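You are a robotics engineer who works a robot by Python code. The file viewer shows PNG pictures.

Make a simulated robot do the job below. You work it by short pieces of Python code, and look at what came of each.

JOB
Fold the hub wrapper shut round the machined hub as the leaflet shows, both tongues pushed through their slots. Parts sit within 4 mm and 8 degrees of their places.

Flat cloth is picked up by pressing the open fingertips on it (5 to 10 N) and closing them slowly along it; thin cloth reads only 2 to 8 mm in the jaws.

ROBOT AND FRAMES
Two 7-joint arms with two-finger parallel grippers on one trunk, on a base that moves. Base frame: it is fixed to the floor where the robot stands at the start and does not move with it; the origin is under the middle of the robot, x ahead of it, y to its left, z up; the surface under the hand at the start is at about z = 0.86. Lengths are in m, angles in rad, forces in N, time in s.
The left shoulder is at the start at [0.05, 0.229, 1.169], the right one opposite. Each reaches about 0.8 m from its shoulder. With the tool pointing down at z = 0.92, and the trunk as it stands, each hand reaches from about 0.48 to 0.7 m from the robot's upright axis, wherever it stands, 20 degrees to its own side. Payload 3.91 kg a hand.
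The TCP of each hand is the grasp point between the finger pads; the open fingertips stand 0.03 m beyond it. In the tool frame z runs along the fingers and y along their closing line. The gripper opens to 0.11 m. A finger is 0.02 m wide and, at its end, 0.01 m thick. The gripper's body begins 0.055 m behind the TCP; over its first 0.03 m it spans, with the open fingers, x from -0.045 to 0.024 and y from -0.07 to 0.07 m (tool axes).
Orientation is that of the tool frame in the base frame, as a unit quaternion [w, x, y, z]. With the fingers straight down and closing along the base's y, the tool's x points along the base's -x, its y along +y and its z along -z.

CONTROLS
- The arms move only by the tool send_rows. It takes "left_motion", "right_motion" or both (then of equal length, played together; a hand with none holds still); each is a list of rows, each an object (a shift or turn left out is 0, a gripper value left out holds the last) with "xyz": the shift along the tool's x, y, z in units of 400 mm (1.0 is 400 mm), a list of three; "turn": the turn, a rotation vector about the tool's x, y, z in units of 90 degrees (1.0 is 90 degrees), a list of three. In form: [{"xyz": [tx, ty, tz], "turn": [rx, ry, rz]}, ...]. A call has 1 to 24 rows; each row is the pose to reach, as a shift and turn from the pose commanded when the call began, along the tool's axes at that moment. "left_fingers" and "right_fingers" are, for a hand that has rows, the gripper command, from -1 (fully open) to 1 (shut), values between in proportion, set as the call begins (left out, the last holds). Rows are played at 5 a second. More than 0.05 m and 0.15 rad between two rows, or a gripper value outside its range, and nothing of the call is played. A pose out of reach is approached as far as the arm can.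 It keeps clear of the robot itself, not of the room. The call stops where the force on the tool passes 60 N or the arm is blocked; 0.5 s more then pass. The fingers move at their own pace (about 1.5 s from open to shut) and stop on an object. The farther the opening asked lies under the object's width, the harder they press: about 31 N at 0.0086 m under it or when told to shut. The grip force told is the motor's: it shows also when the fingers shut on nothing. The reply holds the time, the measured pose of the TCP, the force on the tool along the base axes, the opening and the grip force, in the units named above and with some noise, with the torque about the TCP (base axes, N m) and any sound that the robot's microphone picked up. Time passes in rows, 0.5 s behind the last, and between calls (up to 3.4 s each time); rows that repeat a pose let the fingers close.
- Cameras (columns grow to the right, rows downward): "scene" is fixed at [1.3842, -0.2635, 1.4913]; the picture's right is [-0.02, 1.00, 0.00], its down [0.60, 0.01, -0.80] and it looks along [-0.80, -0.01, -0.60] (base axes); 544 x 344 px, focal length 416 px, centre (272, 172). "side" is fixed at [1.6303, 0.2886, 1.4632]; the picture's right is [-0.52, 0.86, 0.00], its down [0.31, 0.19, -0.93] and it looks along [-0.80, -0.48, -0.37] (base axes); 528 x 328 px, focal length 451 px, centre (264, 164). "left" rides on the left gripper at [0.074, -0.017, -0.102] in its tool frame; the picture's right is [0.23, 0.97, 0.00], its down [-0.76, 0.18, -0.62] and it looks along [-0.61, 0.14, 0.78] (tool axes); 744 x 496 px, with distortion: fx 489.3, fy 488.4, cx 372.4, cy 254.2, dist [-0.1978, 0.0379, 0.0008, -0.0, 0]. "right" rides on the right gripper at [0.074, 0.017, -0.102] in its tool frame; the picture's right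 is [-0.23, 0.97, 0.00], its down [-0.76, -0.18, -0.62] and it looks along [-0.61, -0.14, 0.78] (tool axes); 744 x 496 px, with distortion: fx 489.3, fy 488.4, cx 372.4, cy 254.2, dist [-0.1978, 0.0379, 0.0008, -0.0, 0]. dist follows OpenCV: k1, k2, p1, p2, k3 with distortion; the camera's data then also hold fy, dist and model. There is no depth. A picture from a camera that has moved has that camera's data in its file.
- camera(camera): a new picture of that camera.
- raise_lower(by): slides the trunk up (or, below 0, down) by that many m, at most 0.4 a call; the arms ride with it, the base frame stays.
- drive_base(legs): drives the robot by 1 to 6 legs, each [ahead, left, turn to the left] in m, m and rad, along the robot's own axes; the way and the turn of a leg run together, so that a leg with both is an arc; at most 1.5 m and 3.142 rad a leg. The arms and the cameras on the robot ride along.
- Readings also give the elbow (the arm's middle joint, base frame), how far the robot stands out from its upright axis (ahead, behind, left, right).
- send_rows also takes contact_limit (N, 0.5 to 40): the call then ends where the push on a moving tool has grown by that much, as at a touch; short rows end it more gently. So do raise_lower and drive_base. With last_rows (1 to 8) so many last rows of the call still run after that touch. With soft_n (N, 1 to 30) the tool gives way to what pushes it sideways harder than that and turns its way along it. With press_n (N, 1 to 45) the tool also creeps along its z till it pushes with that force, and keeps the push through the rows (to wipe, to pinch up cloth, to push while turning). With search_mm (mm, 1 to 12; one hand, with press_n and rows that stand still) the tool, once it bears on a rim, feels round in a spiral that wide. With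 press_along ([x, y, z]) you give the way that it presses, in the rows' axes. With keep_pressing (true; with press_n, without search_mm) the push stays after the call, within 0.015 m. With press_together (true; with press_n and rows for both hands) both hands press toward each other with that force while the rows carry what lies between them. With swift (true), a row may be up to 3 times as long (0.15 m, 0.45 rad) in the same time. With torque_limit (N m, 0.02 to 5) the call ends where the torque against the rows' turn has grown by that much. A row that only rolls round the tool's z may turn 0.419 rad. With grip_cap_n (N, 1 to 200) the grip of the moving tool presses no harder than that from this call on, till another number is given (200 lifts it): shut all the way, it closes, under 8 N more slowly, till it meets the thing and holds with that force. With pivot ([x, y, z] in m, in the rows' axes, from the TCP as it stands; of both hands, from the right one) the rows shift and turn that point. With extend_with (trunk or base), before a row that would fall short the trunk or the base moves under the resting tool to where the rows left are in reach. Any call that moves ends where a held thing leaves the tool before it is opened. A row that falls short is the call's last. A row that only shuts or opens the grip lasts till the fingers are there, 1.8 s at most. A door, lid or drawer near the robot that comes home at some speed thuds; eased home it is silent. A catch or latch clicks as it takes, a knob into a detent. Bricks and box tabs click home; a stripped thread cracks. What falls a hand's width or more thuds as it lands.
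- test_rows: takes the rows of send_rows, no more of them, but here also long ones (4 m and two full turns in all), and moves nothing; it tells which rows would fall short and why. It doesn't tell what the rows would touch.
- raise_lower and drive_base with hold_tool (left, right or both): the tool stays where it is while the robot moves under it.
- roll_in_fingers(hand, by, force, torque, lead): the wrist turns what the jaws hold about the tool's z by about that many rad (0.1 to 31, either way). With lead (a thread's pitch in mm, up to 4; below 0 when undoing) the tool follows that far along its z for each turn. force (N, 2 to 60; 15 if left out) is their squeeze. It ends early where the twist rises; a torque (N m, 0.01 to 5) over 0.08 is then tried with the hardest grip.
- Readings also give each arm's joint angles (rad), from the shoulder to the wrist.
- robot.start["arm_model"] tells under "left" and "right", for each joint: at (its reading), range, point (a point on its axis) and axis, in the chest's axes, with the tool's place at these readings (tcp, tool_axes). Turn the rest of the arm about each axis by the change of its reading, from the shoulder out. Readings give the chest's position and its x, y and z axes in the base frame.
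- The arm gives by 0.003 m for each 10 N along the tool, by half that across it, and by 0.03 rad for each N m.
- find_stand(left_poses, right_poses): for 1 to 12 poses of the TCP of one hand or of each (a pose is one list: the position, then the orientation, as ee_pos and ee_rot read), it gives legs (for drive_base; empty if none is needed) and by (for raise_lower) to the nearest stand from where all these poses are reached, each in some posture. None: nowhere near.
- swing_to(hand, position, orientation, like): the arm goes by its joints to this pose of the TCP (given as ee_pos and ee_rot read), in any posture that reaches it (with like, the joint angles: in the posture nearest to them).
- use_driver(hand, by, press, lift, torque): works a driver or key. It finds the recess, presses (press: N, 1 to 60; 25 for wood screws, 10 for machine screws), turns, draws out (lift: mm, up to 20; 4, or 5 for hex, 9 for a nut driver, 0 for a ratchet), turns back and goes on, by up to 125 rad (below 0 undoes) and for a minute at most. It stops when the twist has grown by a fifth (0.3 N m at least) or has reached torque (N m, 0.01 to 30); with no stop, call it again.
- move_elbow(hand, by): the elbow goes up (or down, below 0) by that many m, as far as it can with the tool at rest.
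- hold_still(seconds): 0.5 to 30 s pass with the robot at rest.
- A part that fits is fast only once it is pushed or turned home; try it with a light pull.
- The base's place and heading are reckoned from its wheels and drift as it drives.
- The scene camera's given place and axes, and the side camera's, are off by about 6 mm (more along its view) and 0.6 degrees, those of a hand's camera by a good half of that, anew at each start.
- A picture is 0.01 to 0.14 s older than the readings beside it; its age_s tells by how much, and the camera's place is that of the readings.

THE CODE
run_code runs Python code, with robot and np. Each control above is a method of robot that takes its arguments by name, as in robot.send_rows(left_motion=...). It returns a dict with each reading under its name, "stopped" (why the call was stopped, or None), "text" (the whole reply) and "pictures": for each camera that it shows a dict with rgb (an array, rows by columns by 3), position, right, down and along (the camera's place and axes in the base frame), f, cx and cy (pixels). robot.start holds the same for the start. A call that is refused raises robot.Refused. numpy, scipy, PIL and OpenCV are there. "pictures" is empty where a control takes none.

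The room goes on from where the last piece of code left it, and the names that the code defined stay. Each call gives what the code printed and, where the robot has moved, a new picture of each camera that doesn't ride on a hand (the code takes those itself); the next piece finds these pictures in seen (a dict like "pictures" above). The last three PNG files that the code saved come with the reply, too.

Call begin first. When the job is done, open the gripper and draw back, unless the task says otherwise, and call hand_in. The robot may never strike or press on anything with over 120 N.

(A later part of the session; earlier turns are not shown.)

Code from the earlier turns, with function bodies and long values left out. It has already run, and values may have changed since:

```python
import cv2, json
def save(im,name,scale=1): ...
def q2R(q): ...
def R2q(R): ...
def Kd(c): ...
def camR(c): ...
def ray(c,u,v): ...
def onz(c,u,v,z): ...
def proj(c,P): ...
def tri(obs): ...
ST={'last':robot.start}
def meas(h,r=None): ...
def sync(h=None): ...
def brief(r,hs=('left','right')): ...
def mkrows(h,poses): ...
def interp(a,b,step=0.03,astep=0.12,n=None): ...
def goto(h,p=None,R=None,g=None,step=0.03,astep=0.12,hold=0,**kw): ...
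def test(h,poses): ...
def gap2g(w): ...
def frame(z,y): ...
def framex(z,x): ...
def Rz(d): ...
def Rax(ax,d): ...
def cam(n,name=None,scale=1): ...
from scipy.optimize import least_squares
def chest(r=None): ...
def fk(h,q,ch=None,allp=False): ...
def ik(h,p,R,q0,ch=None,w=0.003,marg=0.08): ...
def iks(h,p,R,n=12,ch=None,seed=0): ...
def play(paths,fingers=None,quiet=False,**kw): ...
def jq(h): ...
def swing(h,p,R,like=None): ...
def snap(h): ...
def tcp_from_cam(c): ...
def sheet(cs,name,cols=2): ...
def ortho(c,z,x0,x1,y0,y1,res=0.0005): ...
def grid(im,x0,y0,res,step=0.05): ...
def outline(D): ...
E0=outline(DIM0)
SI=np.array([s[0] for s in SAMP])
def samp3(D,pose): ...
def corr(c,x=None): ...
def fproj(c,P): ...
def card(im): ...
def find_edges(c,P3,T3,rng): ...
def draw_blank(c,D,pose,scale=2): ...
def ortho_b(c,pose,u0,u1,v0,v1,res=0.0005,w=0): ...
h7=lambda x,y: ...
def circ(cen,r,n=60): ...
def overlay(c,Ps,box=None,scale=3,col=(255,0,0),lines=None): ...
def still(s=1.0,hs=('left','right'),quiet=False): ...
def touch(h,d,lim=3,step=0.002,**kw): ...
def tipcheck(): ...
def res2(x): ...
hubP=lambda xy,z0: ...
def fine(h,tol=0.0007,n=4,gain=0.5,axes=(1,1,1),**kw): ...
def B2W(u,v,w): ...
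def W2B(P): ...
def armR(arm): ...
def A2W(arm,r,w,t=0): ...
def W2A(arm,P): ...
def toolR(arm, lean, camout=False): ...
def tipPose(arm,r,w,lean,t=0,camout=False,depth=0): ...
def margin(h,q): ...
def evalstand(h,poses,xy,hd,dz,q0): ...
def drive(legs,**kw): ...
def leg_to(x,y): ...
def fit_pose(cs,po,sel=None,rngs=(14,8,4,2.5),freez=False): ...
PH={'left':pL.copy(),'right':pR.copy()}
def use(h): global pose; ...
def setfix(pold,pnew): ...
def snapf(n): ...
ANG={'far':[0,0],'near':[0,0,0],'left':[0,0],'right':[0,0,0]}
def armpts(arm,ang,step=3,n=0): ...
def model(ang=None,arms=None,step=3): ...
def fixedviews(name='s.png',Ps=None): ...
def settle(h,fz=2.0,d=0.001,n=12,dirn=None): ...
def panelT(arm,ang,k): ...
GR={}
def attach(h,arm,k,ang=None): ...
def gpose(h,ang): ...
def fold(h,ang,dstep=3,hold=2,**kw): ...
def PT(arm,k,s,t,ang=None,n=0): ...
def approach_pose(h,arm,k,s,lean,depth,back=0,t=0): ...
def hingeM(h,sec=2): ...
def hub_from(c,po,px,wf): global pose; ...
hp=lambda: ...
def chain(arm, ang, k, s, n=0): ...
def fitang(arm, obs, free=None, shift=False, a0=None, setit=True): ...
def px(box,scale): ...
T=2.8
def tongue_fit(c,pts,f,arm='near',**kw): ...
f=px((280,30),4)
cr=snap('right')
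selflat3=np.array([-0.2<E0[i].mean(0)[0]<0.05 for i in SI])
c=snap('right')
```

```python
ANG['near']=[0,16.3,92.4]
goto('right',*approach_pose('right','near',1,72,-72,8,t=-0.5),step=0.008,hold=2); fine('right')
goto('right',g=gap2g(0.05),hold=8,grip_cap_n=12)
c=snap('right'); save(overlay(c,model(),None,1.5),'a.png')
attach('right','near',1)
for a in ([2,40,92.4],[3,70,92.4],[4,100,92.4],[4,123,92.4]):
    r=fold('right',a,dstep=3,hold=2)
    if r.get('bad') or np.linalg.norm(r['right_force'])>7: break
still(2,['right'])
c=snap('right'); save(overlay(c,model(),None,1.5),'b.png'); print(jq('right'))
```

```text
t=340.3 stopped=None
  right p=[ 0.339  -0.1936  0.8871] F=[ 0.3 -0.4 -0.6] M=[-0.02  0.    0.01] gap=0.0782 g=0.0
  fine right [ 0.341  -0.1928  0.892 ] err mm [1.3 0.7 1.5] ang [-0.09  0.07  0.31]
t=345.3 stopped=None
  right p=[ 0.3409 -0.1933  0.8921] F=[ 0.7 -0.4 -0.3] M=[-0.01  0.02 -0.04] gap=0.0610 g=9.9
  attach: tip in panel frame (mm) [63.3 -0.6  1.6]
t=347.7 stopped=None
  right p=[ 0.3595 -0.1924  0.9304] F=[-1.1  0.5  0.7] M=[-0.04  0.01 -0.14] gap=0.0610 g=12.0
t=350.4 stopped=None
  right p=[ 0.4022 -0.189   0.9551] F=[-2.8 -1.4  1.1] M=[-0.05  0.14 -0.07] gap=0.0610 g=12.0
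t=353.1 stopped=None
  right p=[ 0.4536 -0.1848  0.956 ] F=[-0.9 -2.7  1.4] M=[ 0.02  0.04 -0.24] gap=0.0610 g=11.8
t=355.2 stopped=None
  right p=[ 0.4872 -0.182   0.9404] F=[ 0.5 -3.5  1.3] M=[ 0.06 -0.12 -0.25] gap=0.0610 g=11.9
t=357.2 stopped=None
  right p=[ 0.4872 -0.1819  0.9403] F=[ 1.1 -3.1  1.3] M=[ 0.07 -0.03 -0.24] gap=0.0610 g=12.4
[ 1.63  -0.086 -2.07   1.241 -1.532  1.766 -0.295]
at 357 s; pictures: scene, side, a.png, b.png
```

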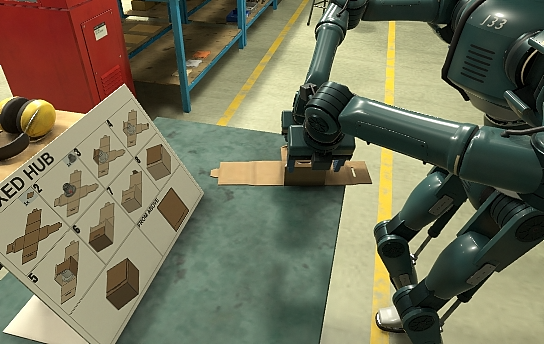

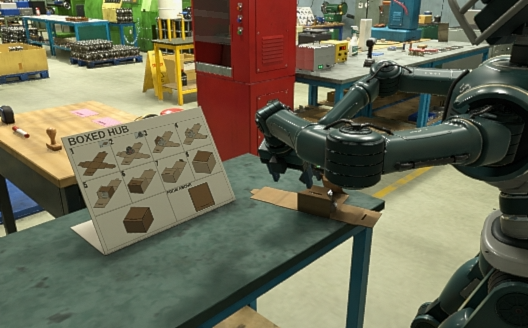

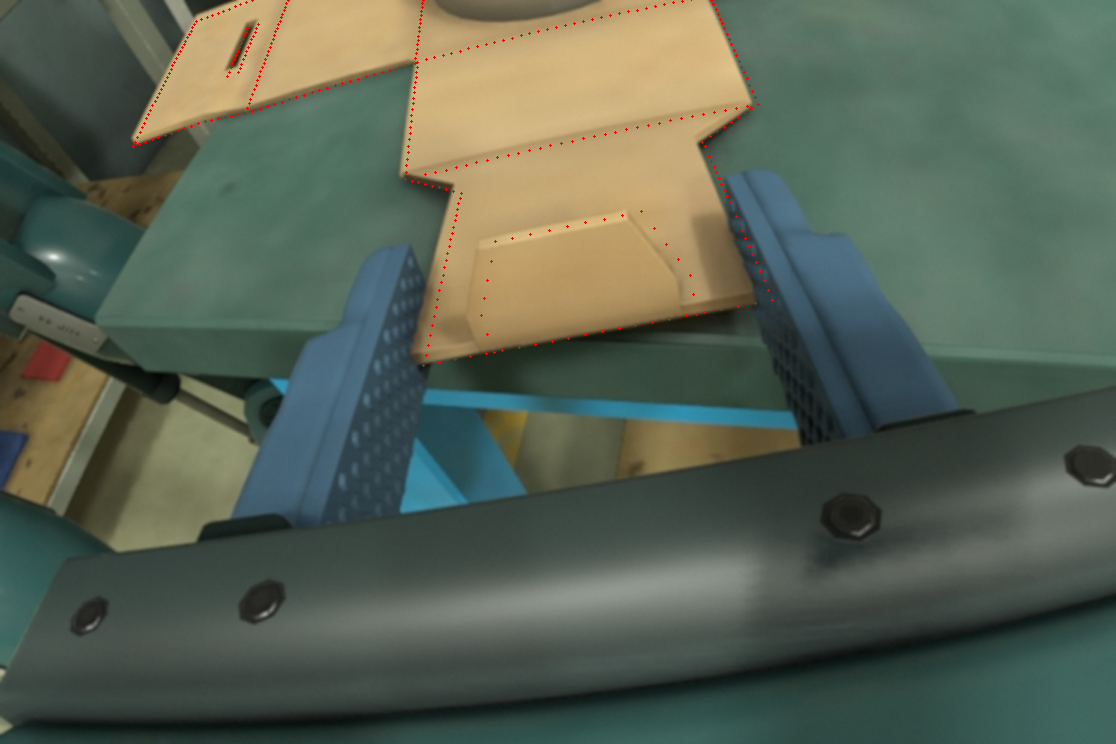

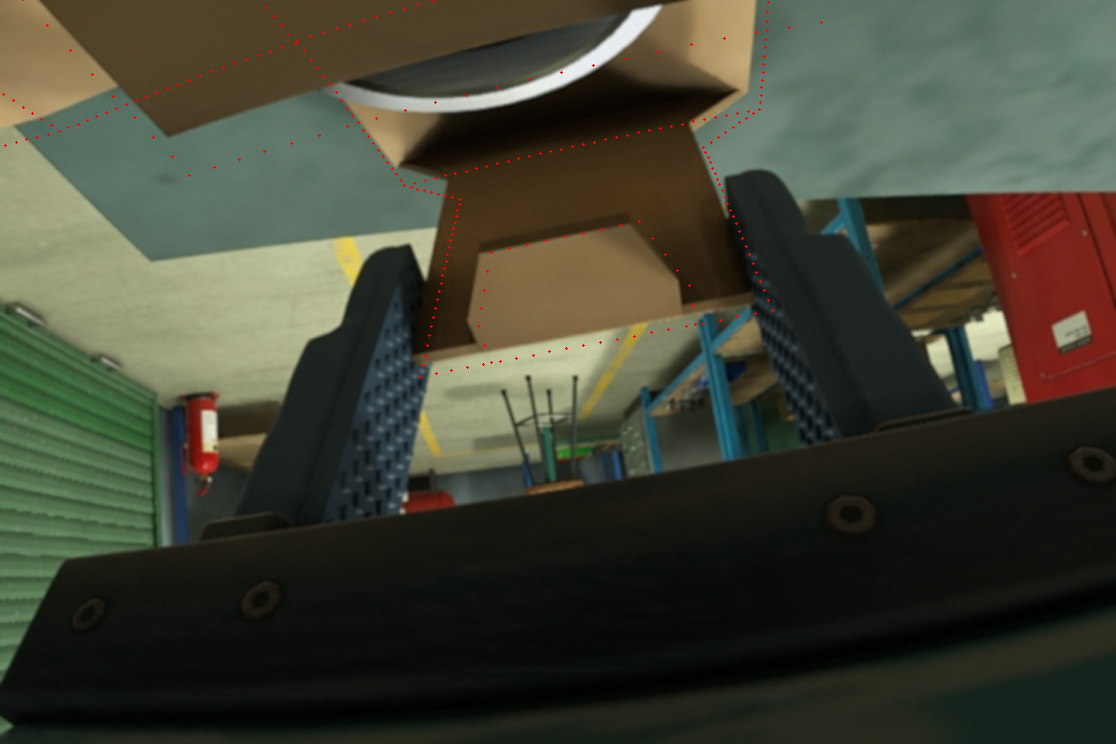

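```python
fold('right',[2,92,92.4],dstep=3)
goto('right',g=gap2g(0.078),hold=5); still(1,quiet=True)
cq=snap('right'); ANG['near']=[0,90,92]
goto('right',*tipPose('near',125,115,-10))
goto('right',*tipPose('near',150,130,-50),hold=2); cr=snap('right')
selflat4=np.array([-0.11<E0[i].mean(0)[0]<0.05 for i in SI])
PH['right']=fit_pose([cr],PH['right'],sel=selflat4,rngs=(10,5,2.5)); use('right')
save(overlay(cq,model(),None,1.5),'a.png');save(overlay(cr,model(),None,2),'b.png')
```

```text
t=359.9 stopped=None
  right p=[ 0.4394 -0.1858  0.9578] F=[-0.8  0.   0.9] M=[0.05 0.13 0.  ] gap=0.0610 g=12.1
t=361.7 stopped=None
  right p=[ 0.4393 -0.1858  0.9578] F=[0.8 0.3 0. ] M=[ 0.01 -0.01 -0.01] gap=0.0782 g=0.0
t=363.8 stopped=None
  right p=[ 0.4131 -0.1875  1.0056] F=[-0.4  0.4  0.4] M=[ 0.01  0.01 -0.02] gap=0.0782 g=0.1
t=365.7 stopped=None
  right p=[ 0.3695 -0.1916  1.0115] F=[-0.3 -0.1 -0.9] M=[0.01 0.03 0.06] gap=0.0782 g=0.0
fit [ 0.5449 -0.1767  0.8635  4.125 ] med 0.28 [142]
at 366 s; pictures: scene, side, a.png, b.png
```

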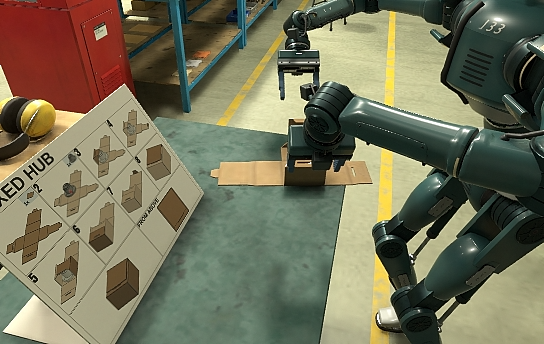

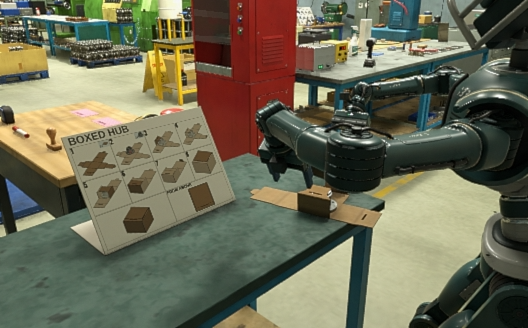

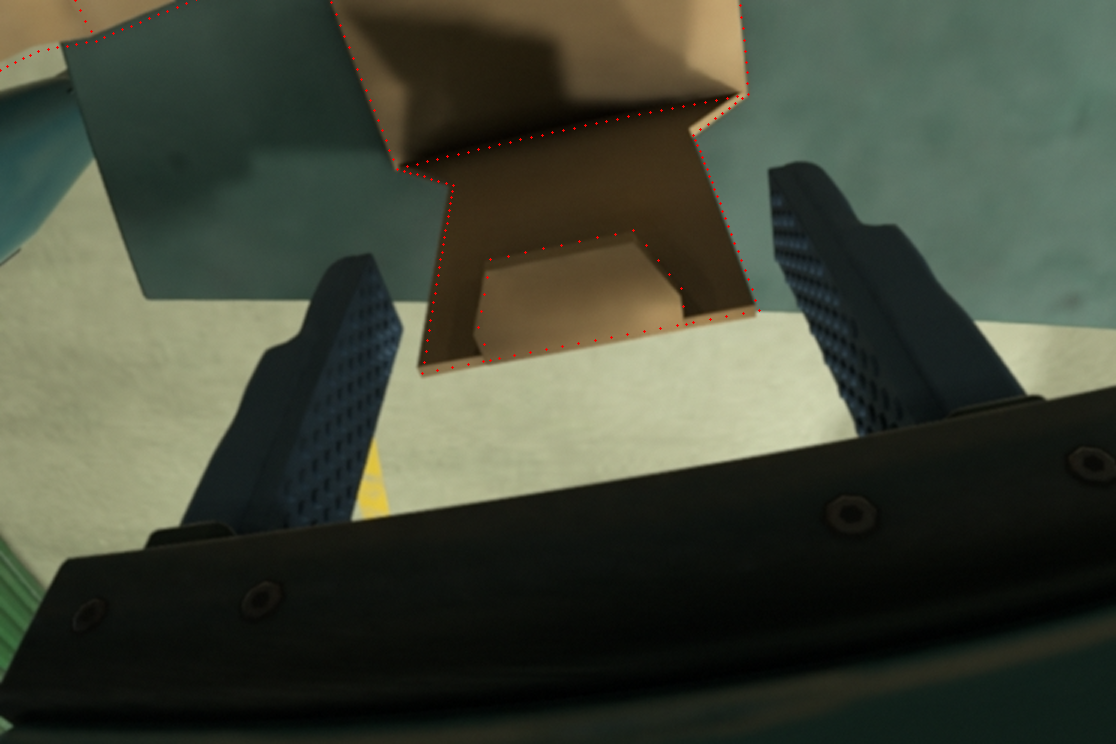

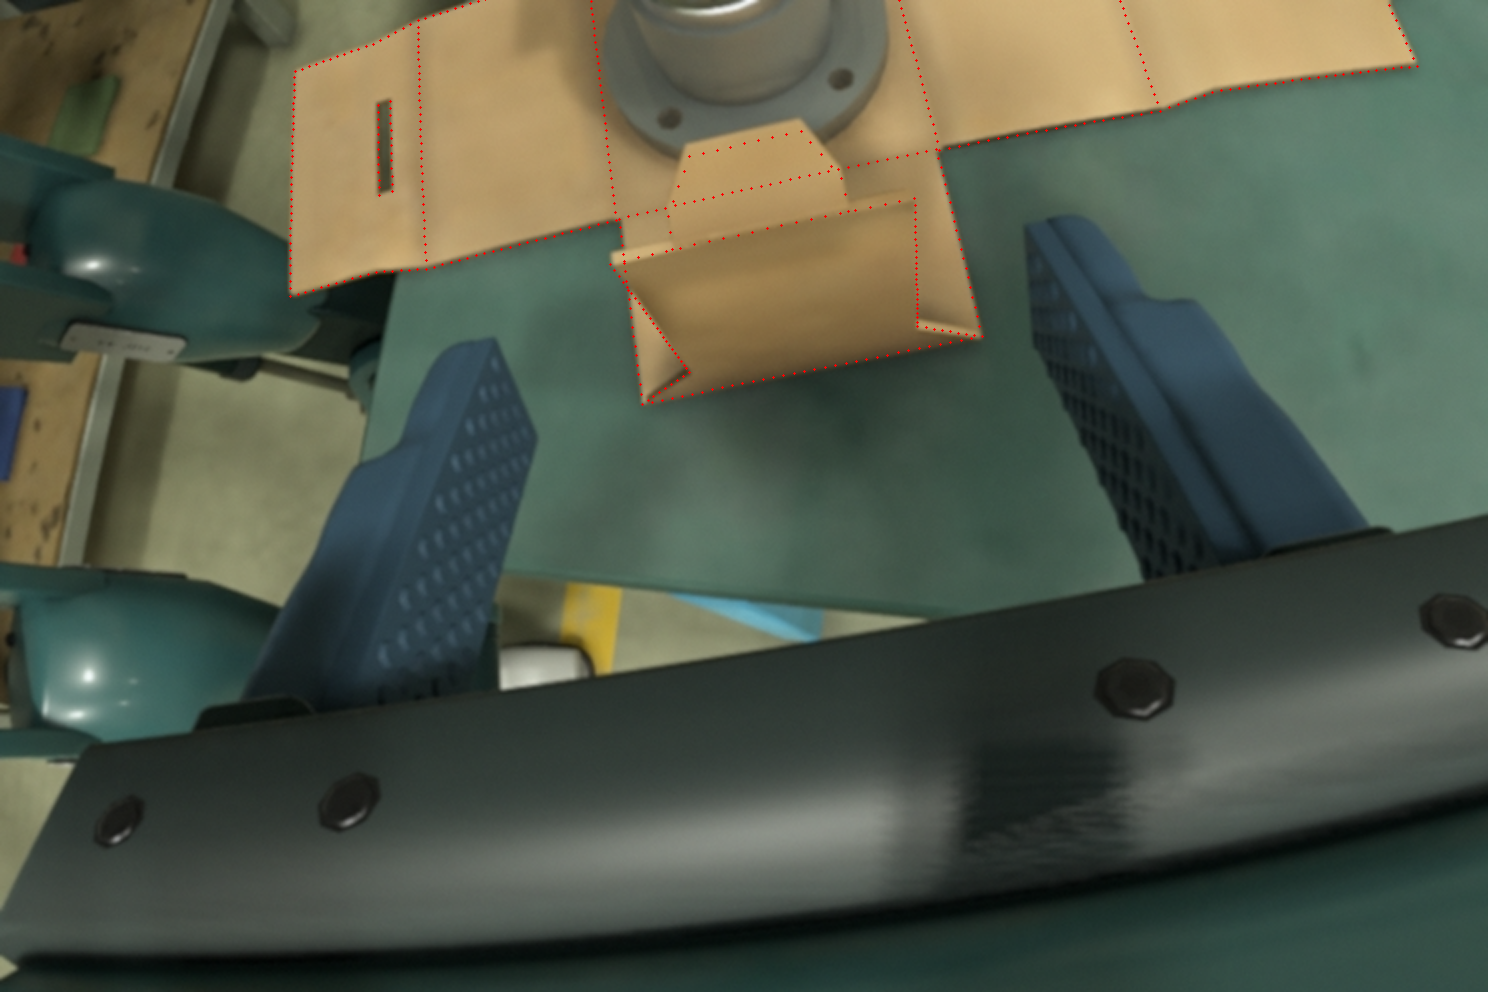

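```python
k=1/1.5
fitang('near',[(cq,1,89.7,-31.6,0,418*k,366*k),(cq,1,89.7,31.6,0,754*k,305*k),(cq,2,21.2,-12,0,484*k,259*k),(cq,2,21.2,12,0,632*k,231*k),(cq,1,0,-50.2,0,399*k,166*k),(cq,1,0,50.2,0,740*k,92*k)],free=[1,2],shift=True,setit=False)
fitang('near',[(cr,1,89.7,-31.6,-T,613/2,264/2),(cr,1,89.7,31.6,-T,915/2,199/2),(cr,2,21.2,-12,-T,685/2,144/2),(cr,2,21.2,12,-T,800/2,119/2),(cr,1,0,-50.2,-T,643/2,404/2),(cr,1,0,50.2,-T,982/2,337/2)],free=[1],shift=True,setit=False)
ANG['near']=[0,91,90]
print('far flap tip, slot, hinge (near coords):',[np.round(chain('far',ANG['far'],1,s,-T)*[-1,1],1) for s in (52.3,13.1,0)])
for a in ([30,91],[55,88],[70,80],[85,70],[95,62],[105,57],[113,54],[113,60]):
    a=a+[90]; print(a,'tongue tip',np.round(chain('near',a,2,21.2),1),'flap@45',np.round(chain('near',a,1,45),1),'finger',np.round(chain('near',a,1,60,4),1))
use('right')
goto('right',*tipPose('near',150,75,-89))
goto('right',*approach_pose('right','near',1,60,-89,3,back=18))
goto('right',*approach_pose('right','near',1,60,-89,3),step=0.006,hold=2); fine('right')
goto('right',g=gap2g(0.05),hold=8,grip_cap_n=12)
attach('right','near',1)
c=snap('right'); save(overlay(c,armpts('near',ANG['near'],n=-T),None,2),'a.png')
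```

```text
angles near [ 0.  90.4 85.9] shift [-0.  -0.6 -1.1] res [ 0.3  0.3  0.3 -0.7  0.9  0.6 -1.7 -0.2 -2.3  0.7  3.4  0. ]
angles near [ 0.  90.2 92. ] shift [-1.7  0.3 -0.2] res [-0.8  1.5  0.6  1.1  0.4 -1.5 -0.9 -1.8  0.2  1.5  0.5  1.3]
far flap tip, slot, hinge (near coords): [array([-6.3, 72.5]), array([-44.8,  65. ]), array([-57.7,  62.5])]
[30, 91, 90] tongue tip [41.6 98.1] flap@45 [82.8 70.7] finger [71.6 81.5]
[55, 88, 90] tongue tip [ 3.3 89.1] flap@45 [51.8 79.1] finger [37.4 84.9]
[70, 80, 90] tongue tip [-15.  86.] flap@45 [34.3 82. ] finger [19.3 86.1]
[85, 70, 90] tongue tip [-32.8  81.8] flap@45 [16.6 82.1] finger [ 1.4 84.8]
[95, 62, 90] tongue tip [-44.3  78.6] flap@45 [ 5.1 80.6] finger [-10.2  82.8]
[105, 57, 90] tongue tip [-56.   68.7] flap@45 [-6.9 75.1] finger [-22.4  75.9]
[113, 54, 90] tongue tip [-64.5  57.9] flap@45 [-16.2  68.5] finger [-31.7  67.9]
[113, 60, 90] tongue tip [-64.   48.2] flap@45 [-17.   63.8] finger [-32.4  61.7]
t=367.3 stopped=None
  right p=[ 0.3631 -0.1896  0.9358] F=[ 0.  -0.8 -0.2] M=[0.01 0.   0.01] gap=0.0782 g=0.1
t=368.0 stopped=None
  right p=[ 0.3849 -0.1879  0.9234] F=[0.1 0.3 0.8] M=[0.   0.01 0.  ] gap=0.0782 g=0.1
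t=369.1 stopped=None
  right p=[ 0.4035 -0.1868  0.9227] F=[0.1 0.  0.3] M=[ 0.03  0.   -0.01] gap=0.0782 g=0.0
  fine right [ 0.4054 -0.1863  0.9244] err mm [0.3 0.5 0.4] ang [ 0.35  0.15 -0.08]
t=374.5 stopped=None
  right p=[ 0.4052 -0.1867  0.9239] F=[ 0.1 -3.2  1.1] M=[-0.01 -0.04 -0.2 ] gap=0.0613 g=12.2
  attach: tip in panel frame (mm) [59.8 -0.   3.1]
at 375 s; pictures: scene, side, a.png
```

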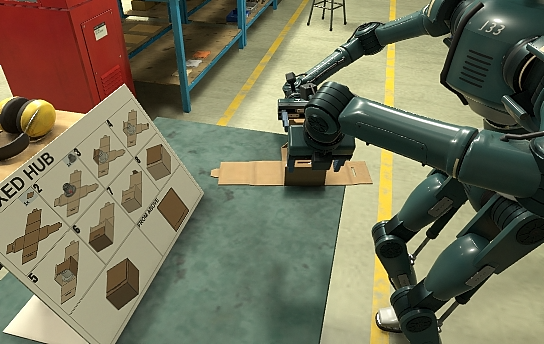

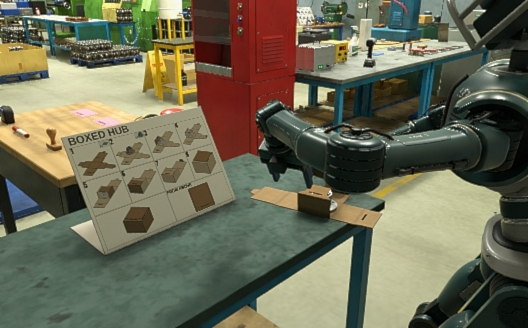

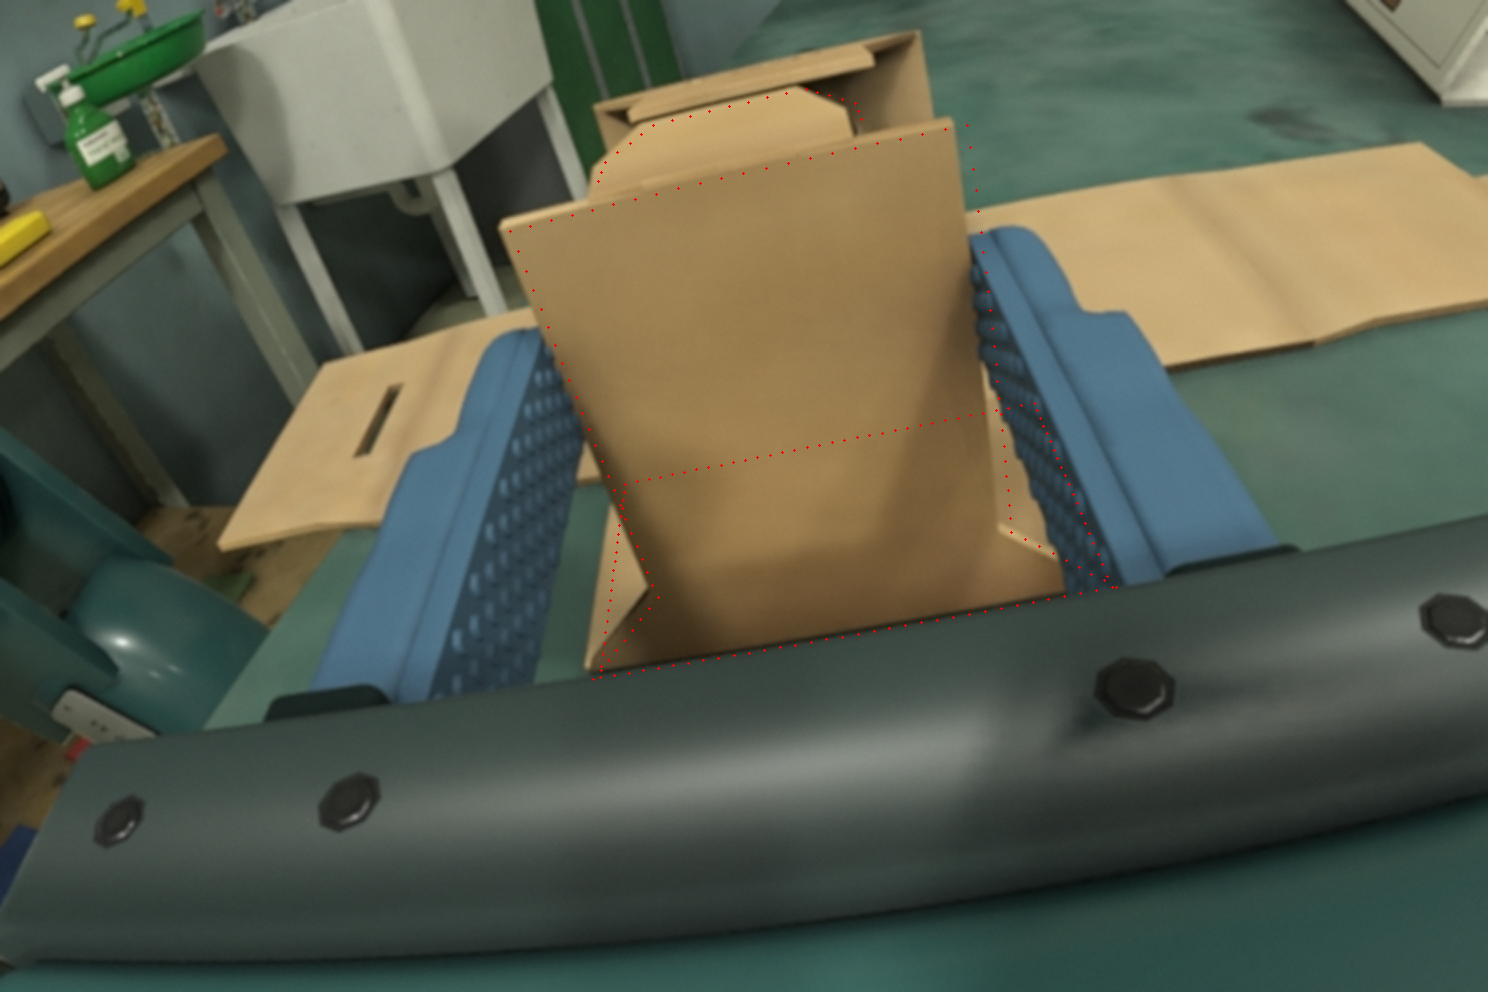

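```python
GR['right']['p']=GR['right']['p']+np.array([0,0.0009,0])
for a in ([25,91,90],[50,89,90],[70,82,90],[85,74,90],[92,68,90]):
    r=fold('right',a,dstep=3,hold=2)
    if r.get('bad') or np.linalg.norm(r['right_force'])>7: break
print('tongue tip',chain('near',ANG['near'],2,21.2,-T/2))
c=snap('right'); save(overlay(c,np.vstack([armpts('near',ANG['near'],n=-T),armpts('far',ANG['far'],n=-T)]),None,2),'a.png')
```

```text
t=376.8 stopped=None
  right p=[ 0.4387 -0.1861  0.9561] F=[ 0.5  1.3 -1. ] M=[ 0.22 -0.04  0.  ] gap=0.0613 g=12.1
t=379.2 stopped=None
  right p=[ 0.4814 -0.1828  0.9719] F=[ 0.  -0.1 -2. ] M=[-0.06 -0.08 -0.07] gap=0.0613 g=12.8
t=381.1 stopped=None
  right p=[ 0.5122 -0.1801  0.9762] F=[-1.1  0.8 -0.4] M=[ 0.01  0.06 -0.01] gap=0.0613 g=12.0
t=382.6 stopped=None
  right p=[ 0.5317 -0.1786  0.9742] F=[-0.6  0.  -1. ] M=[ 0.08  0.02 -0.02] gap=0.0613 g=11.8
t=383.7 stopped=None
  right p=[ 0.5418 -0.1779  0.9734] F=[-1.5 -3.   0.8] M=[0.04 0.11 0.02] gap=0.0613 g=11.7
tongue tip [-43.0311  74.4986]
at 384 s; pictures: scene, side, a.png
```

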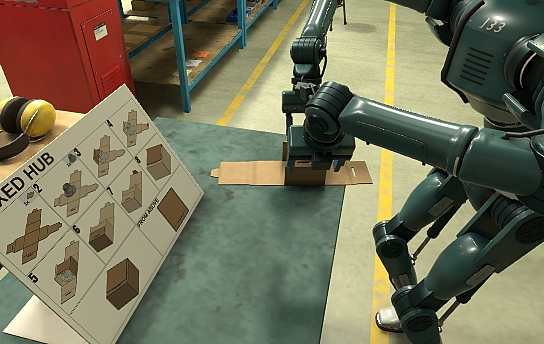

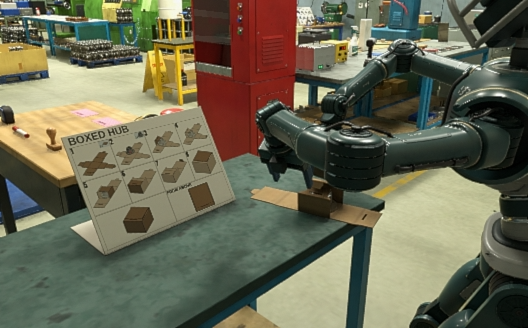

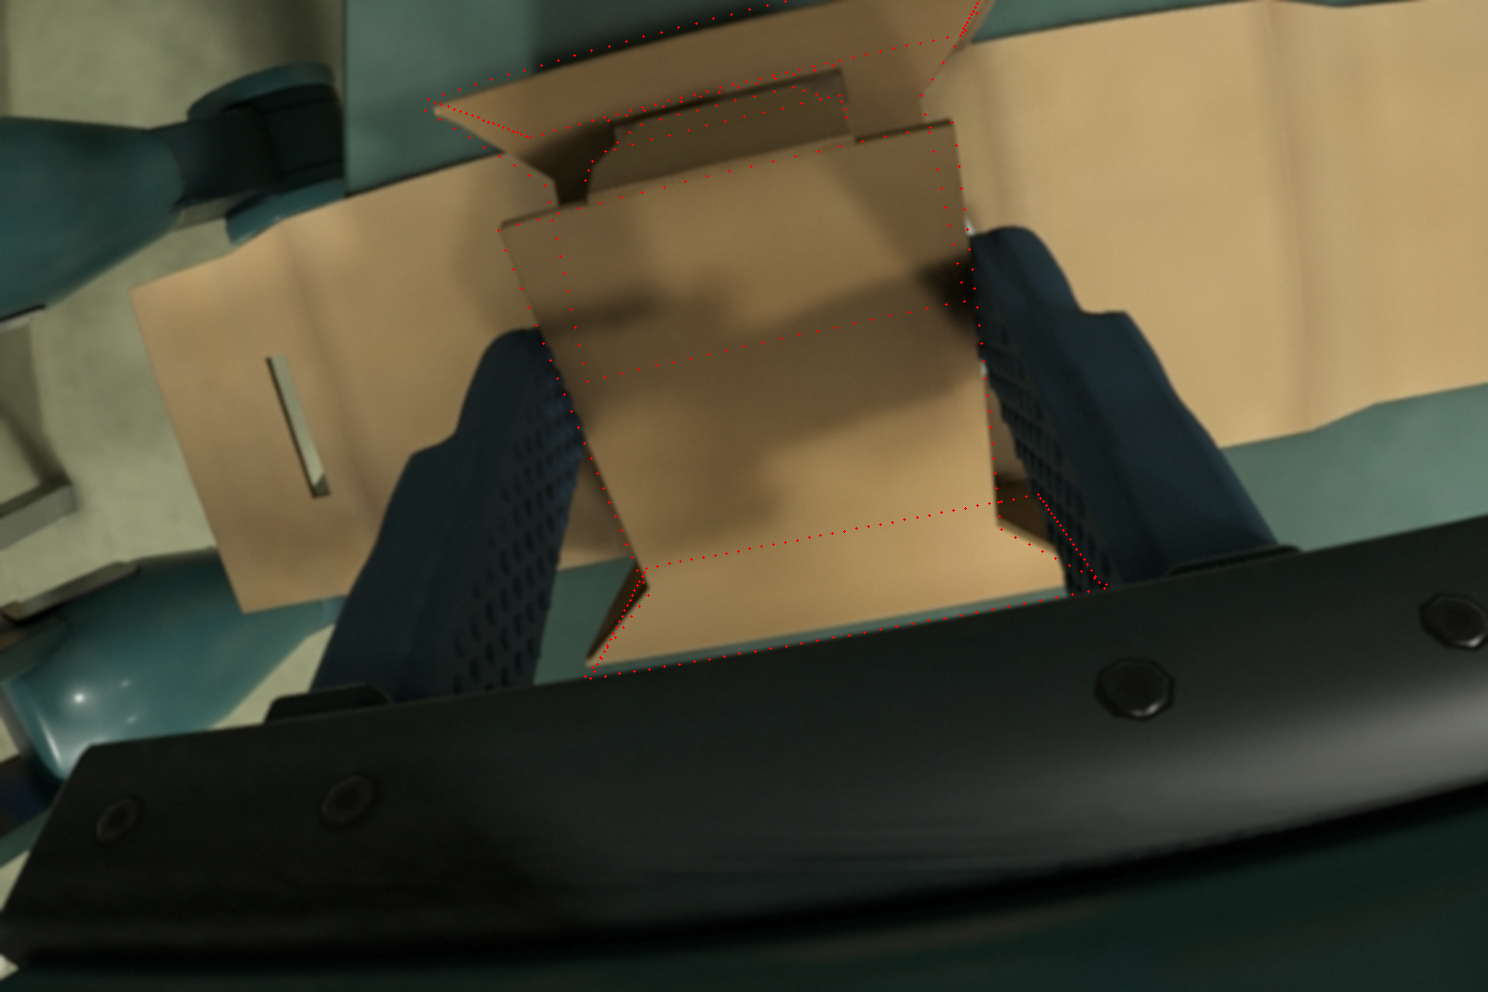

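```python
PH['left']=PH['right']-np.array([0.0018,0.0025,0.0015,0]); use('left')
goto('left',*tipPose('far',170,110,-88),g=-1)
goto('left',*tipPose('far',105,88,-88),step=0.015,hold=2); print(jq('left'),ST['last']['left_elbow'])
def enh(im,g=0.6):
    f=im.astype(float); f=(f-f.min())/(np.percentile(f,99.5)-f.min()); return (np.clip(f,0,1)**g*255).astype(np.uint8)
def crop(c,box,scale=5,g=0.7):
    x0,y0,x1,y1=box; return cv2.resize(enh(c['rgb'][y0:y1,x0:x1],g),None,fx=scale,fy=scale,interpolation=cv2.INTER_CUBIC)
cl=snap('left'); cr=snap('right')
save(crop(cl,(230,0,530,200)),'a.png'); save(crop(cr,(210,0,510,140)),'b.png')
```

```text
t=386.1 stopped=None
  left p=[ 0.7426 -0.1643  0.9706] F=[-0.6  0.  -0.4] M=[ 0.02  0.01 -0.01] gap=0.1101 g=0.0
t=387.5 stopped=None
  left p=[ 0.6778 -0.1685  0.9479] F=[-1.   0.3  0. ] M=[ 0.03 -0.02 -0.02] gap=0.1101 g=0.0
[ 0.923  0.909 -1.403  1.438 -0.155  1.03  -2.005] [0.9821, 0.0944, 1.0743]
at 388 s; pictures: scene, side, a.png, b.png
```

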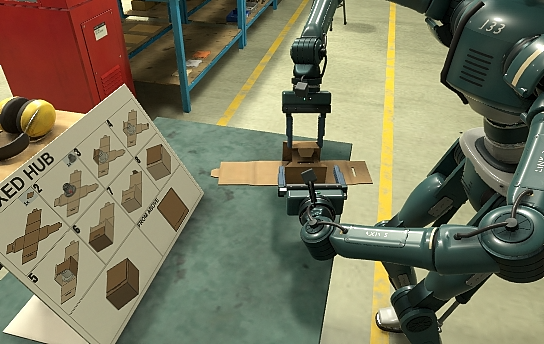

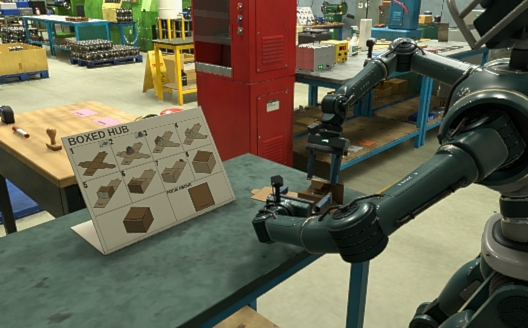

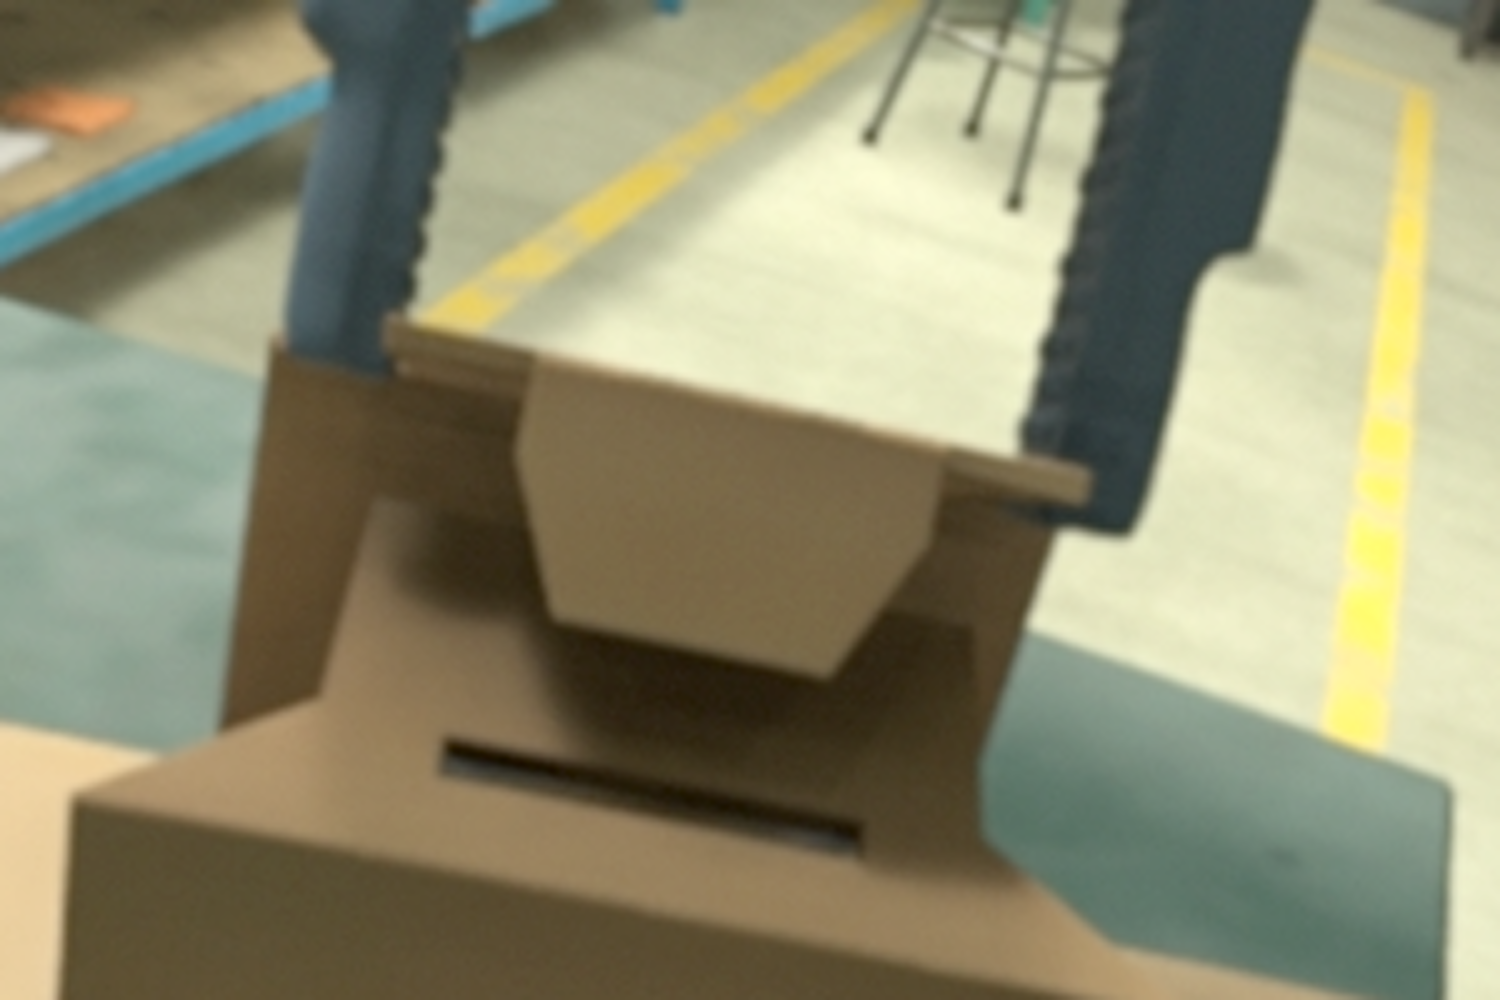

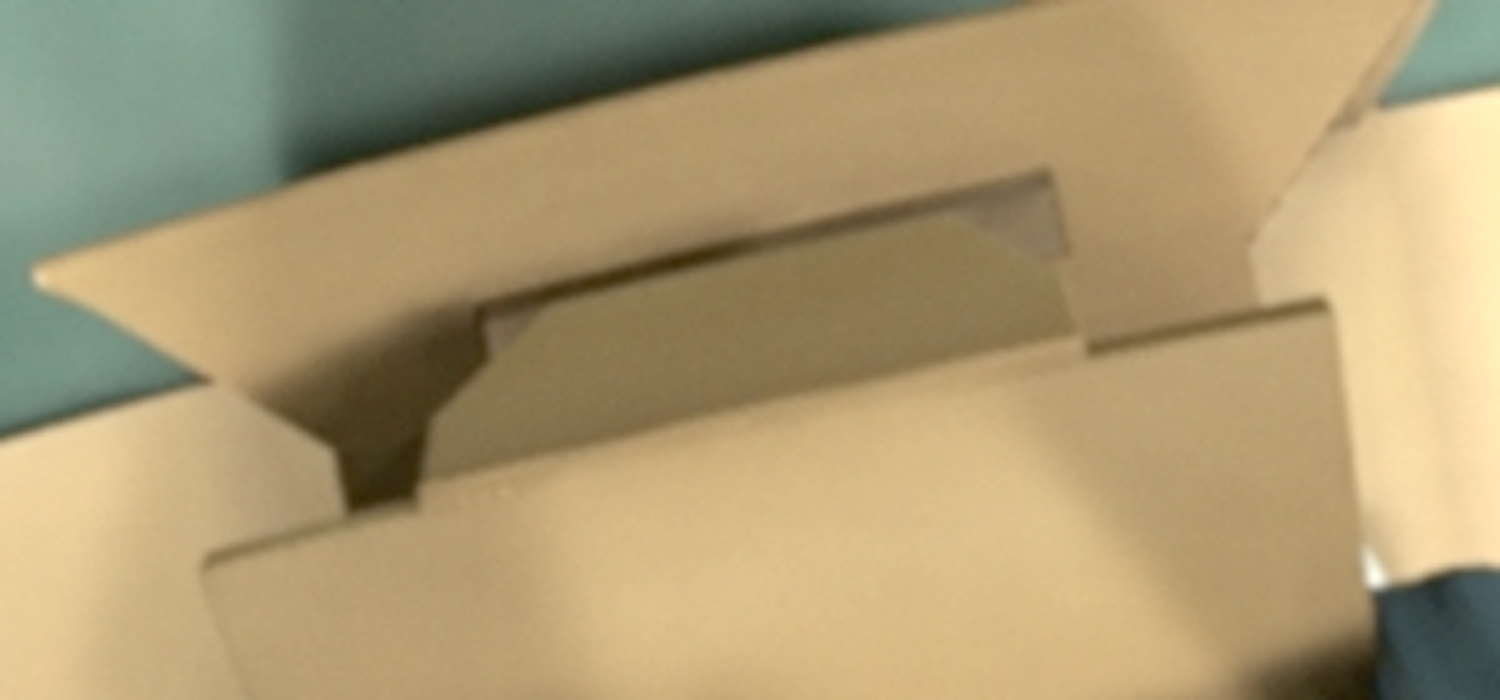

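```python
fl=px((230,0),5); fr=px((210,0),5); use('right'); CL,CR=corr(cl),corr(cr)
def tr2(a,b,arm='near'):
    P,e=tri([(CL,*fl(*a)),(CR,*fr(*b))]); return W2A(arm,P),e
for n,a,b in (('tip -v',(552,617),(935,217)),('tip +v',(829,680),(548,302)),('slot far -v',(441,772),(1051,170)),('slot far +v',(861,855),(479,306)),('slot in -v',(444,739),(1068,255))): print(n,*tr2(a,b))
print('model tip outer',chain('near',ANG['near'],2,21.2,-T), 'cam',W2A('near',CR['position']))
```

```text
tip -v [-44.3191  12.6915  75.5498] [array([1.5, 0.3]), array([ 2.2, -0.4])]
tip +v [-44.8412 -11.6966  75.3766] [array([1.1, 0.1]), array([ 1.6, -0.2])]
slot far -v [-47.1346  20.1357  60.0408] [array([0.1, 0. ]), array([ 0.2, -0. ])]
slot far +v [-47.1904 -18.6745  60.2525] [array([1.4, 0.1]), array([ 1.8, -0.3])]
slot in -v [-41.405   20.2402  60.2043] [array([0.5, 0.1]), array([ 0.7, -0.1])]
model tip outer [-44.3466  74.9774] cam [-29.9562  13.0276 230.3826]
at 388 s; pictures: none, as the robot has not moved
```

```python
def solve_tip(arm,r,w,s=21.2,a3=None):
    a3=ANG[arm][2] if a3 is None else a3
    x=least_squares(lambda x:chain(arm,[x[0],x[1],a3],2,s,-T/2)-[r,w],ANG[arm][:2]).x; return [x[0],x[1],a3]
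a=solve_tip('near',-44.2,64); print(a)
fold('right',a,dstep=1.5,hold=2); fine('right',tol=0.0006)
def both(bl=(230,0,530,200),br=(210,0,510,140),name='a.png',sc_=4):
    global cl,cr
    cl=snap('left'); cr=snap('right'); save(np.vstack([crop(cl,bl,sc_),crop(cr,br,sc_)]),name)
both()
```

```text
[np.float64(92.45522396886076), np.float64(73.98072394488887), np.float64(90.0)]
t=389.0 stopped=None
  right p=[ 0.5457 -0.178   0.9668] F=[-0.8 -0.1 -1.6] M=[-0.01 -0.06 -0.02] gap=0.0613 g=11.9
  fine right [ 0.5481 -0.1778  0.9654] err mm [ 0.5 -0.5 -0.5] ang [ 0.11 -0.08 -0.12]
at 391 s; pictures: scene, side, a.png
```

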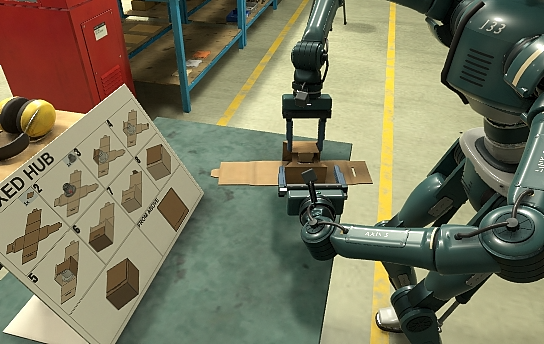

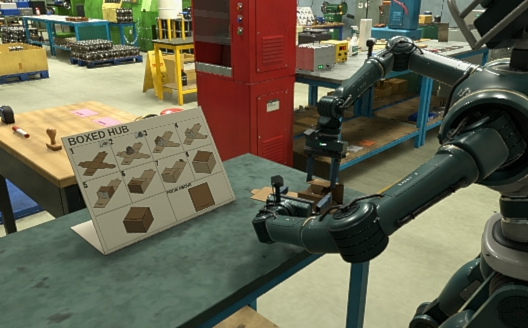

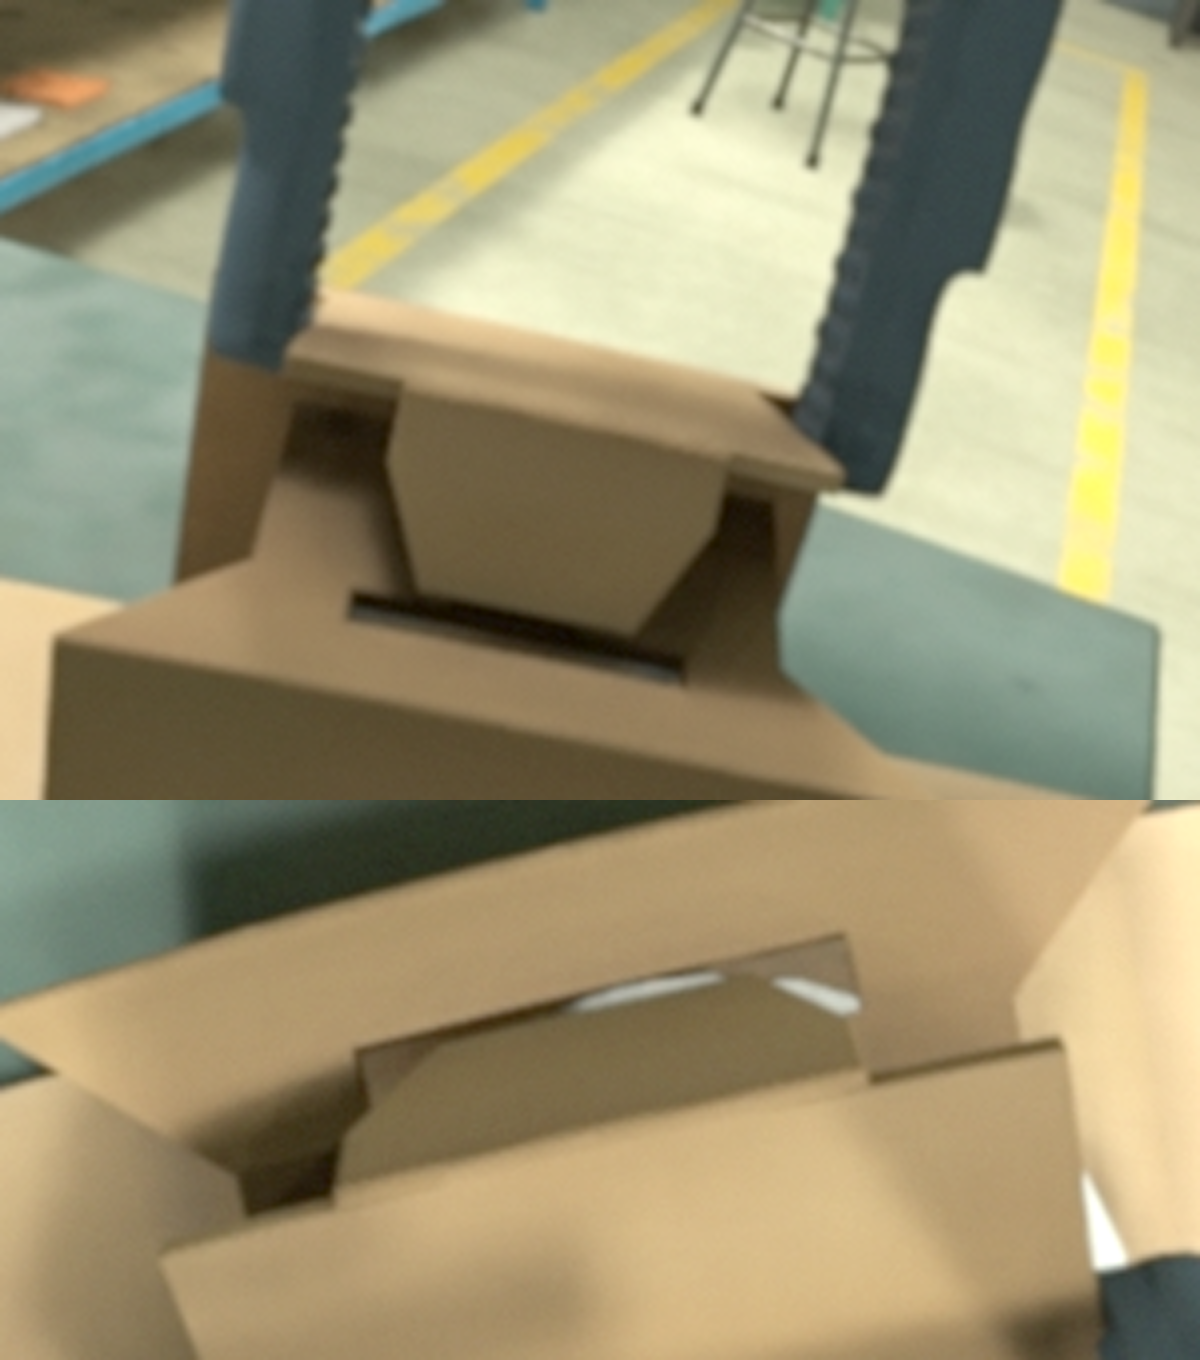

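```python
a=solve_tip('near',-44.4,57); print(a)
fold('right',a,dstep=1,hold=2); both(name='a.png',sc_=3)
a=solve_tip('near',-44.2,59,s=12); print(a)
fold('right',a,dstep=1,hold=2); both(name='b.png',sc_=3)
```

```text
[np.float64(92.82740407472662), np.float64(77.88789883848588), np.float64(90.0)]
t=392.7 stopped=None
  right p=[ 0.5503 -0.1774  0.9609] F=[-1.1  0.2 -0.2] M=[-0.02  0.02  0.01] gap=0.0613 g=12.0
[np.float64(94.05598204889995), np.float64(81.02485707163333), np.float64(90.0)]
t=394.2 stopped=None
  right p=[ 0.5546 -0.1763  0.9562] F=[-0.6  1.8 -0.6] M=[ 0.22  0.03 -0.01] gap=0.0613 g=12.0
at 394 s; pictures: scene, side, a.png, b.png
```

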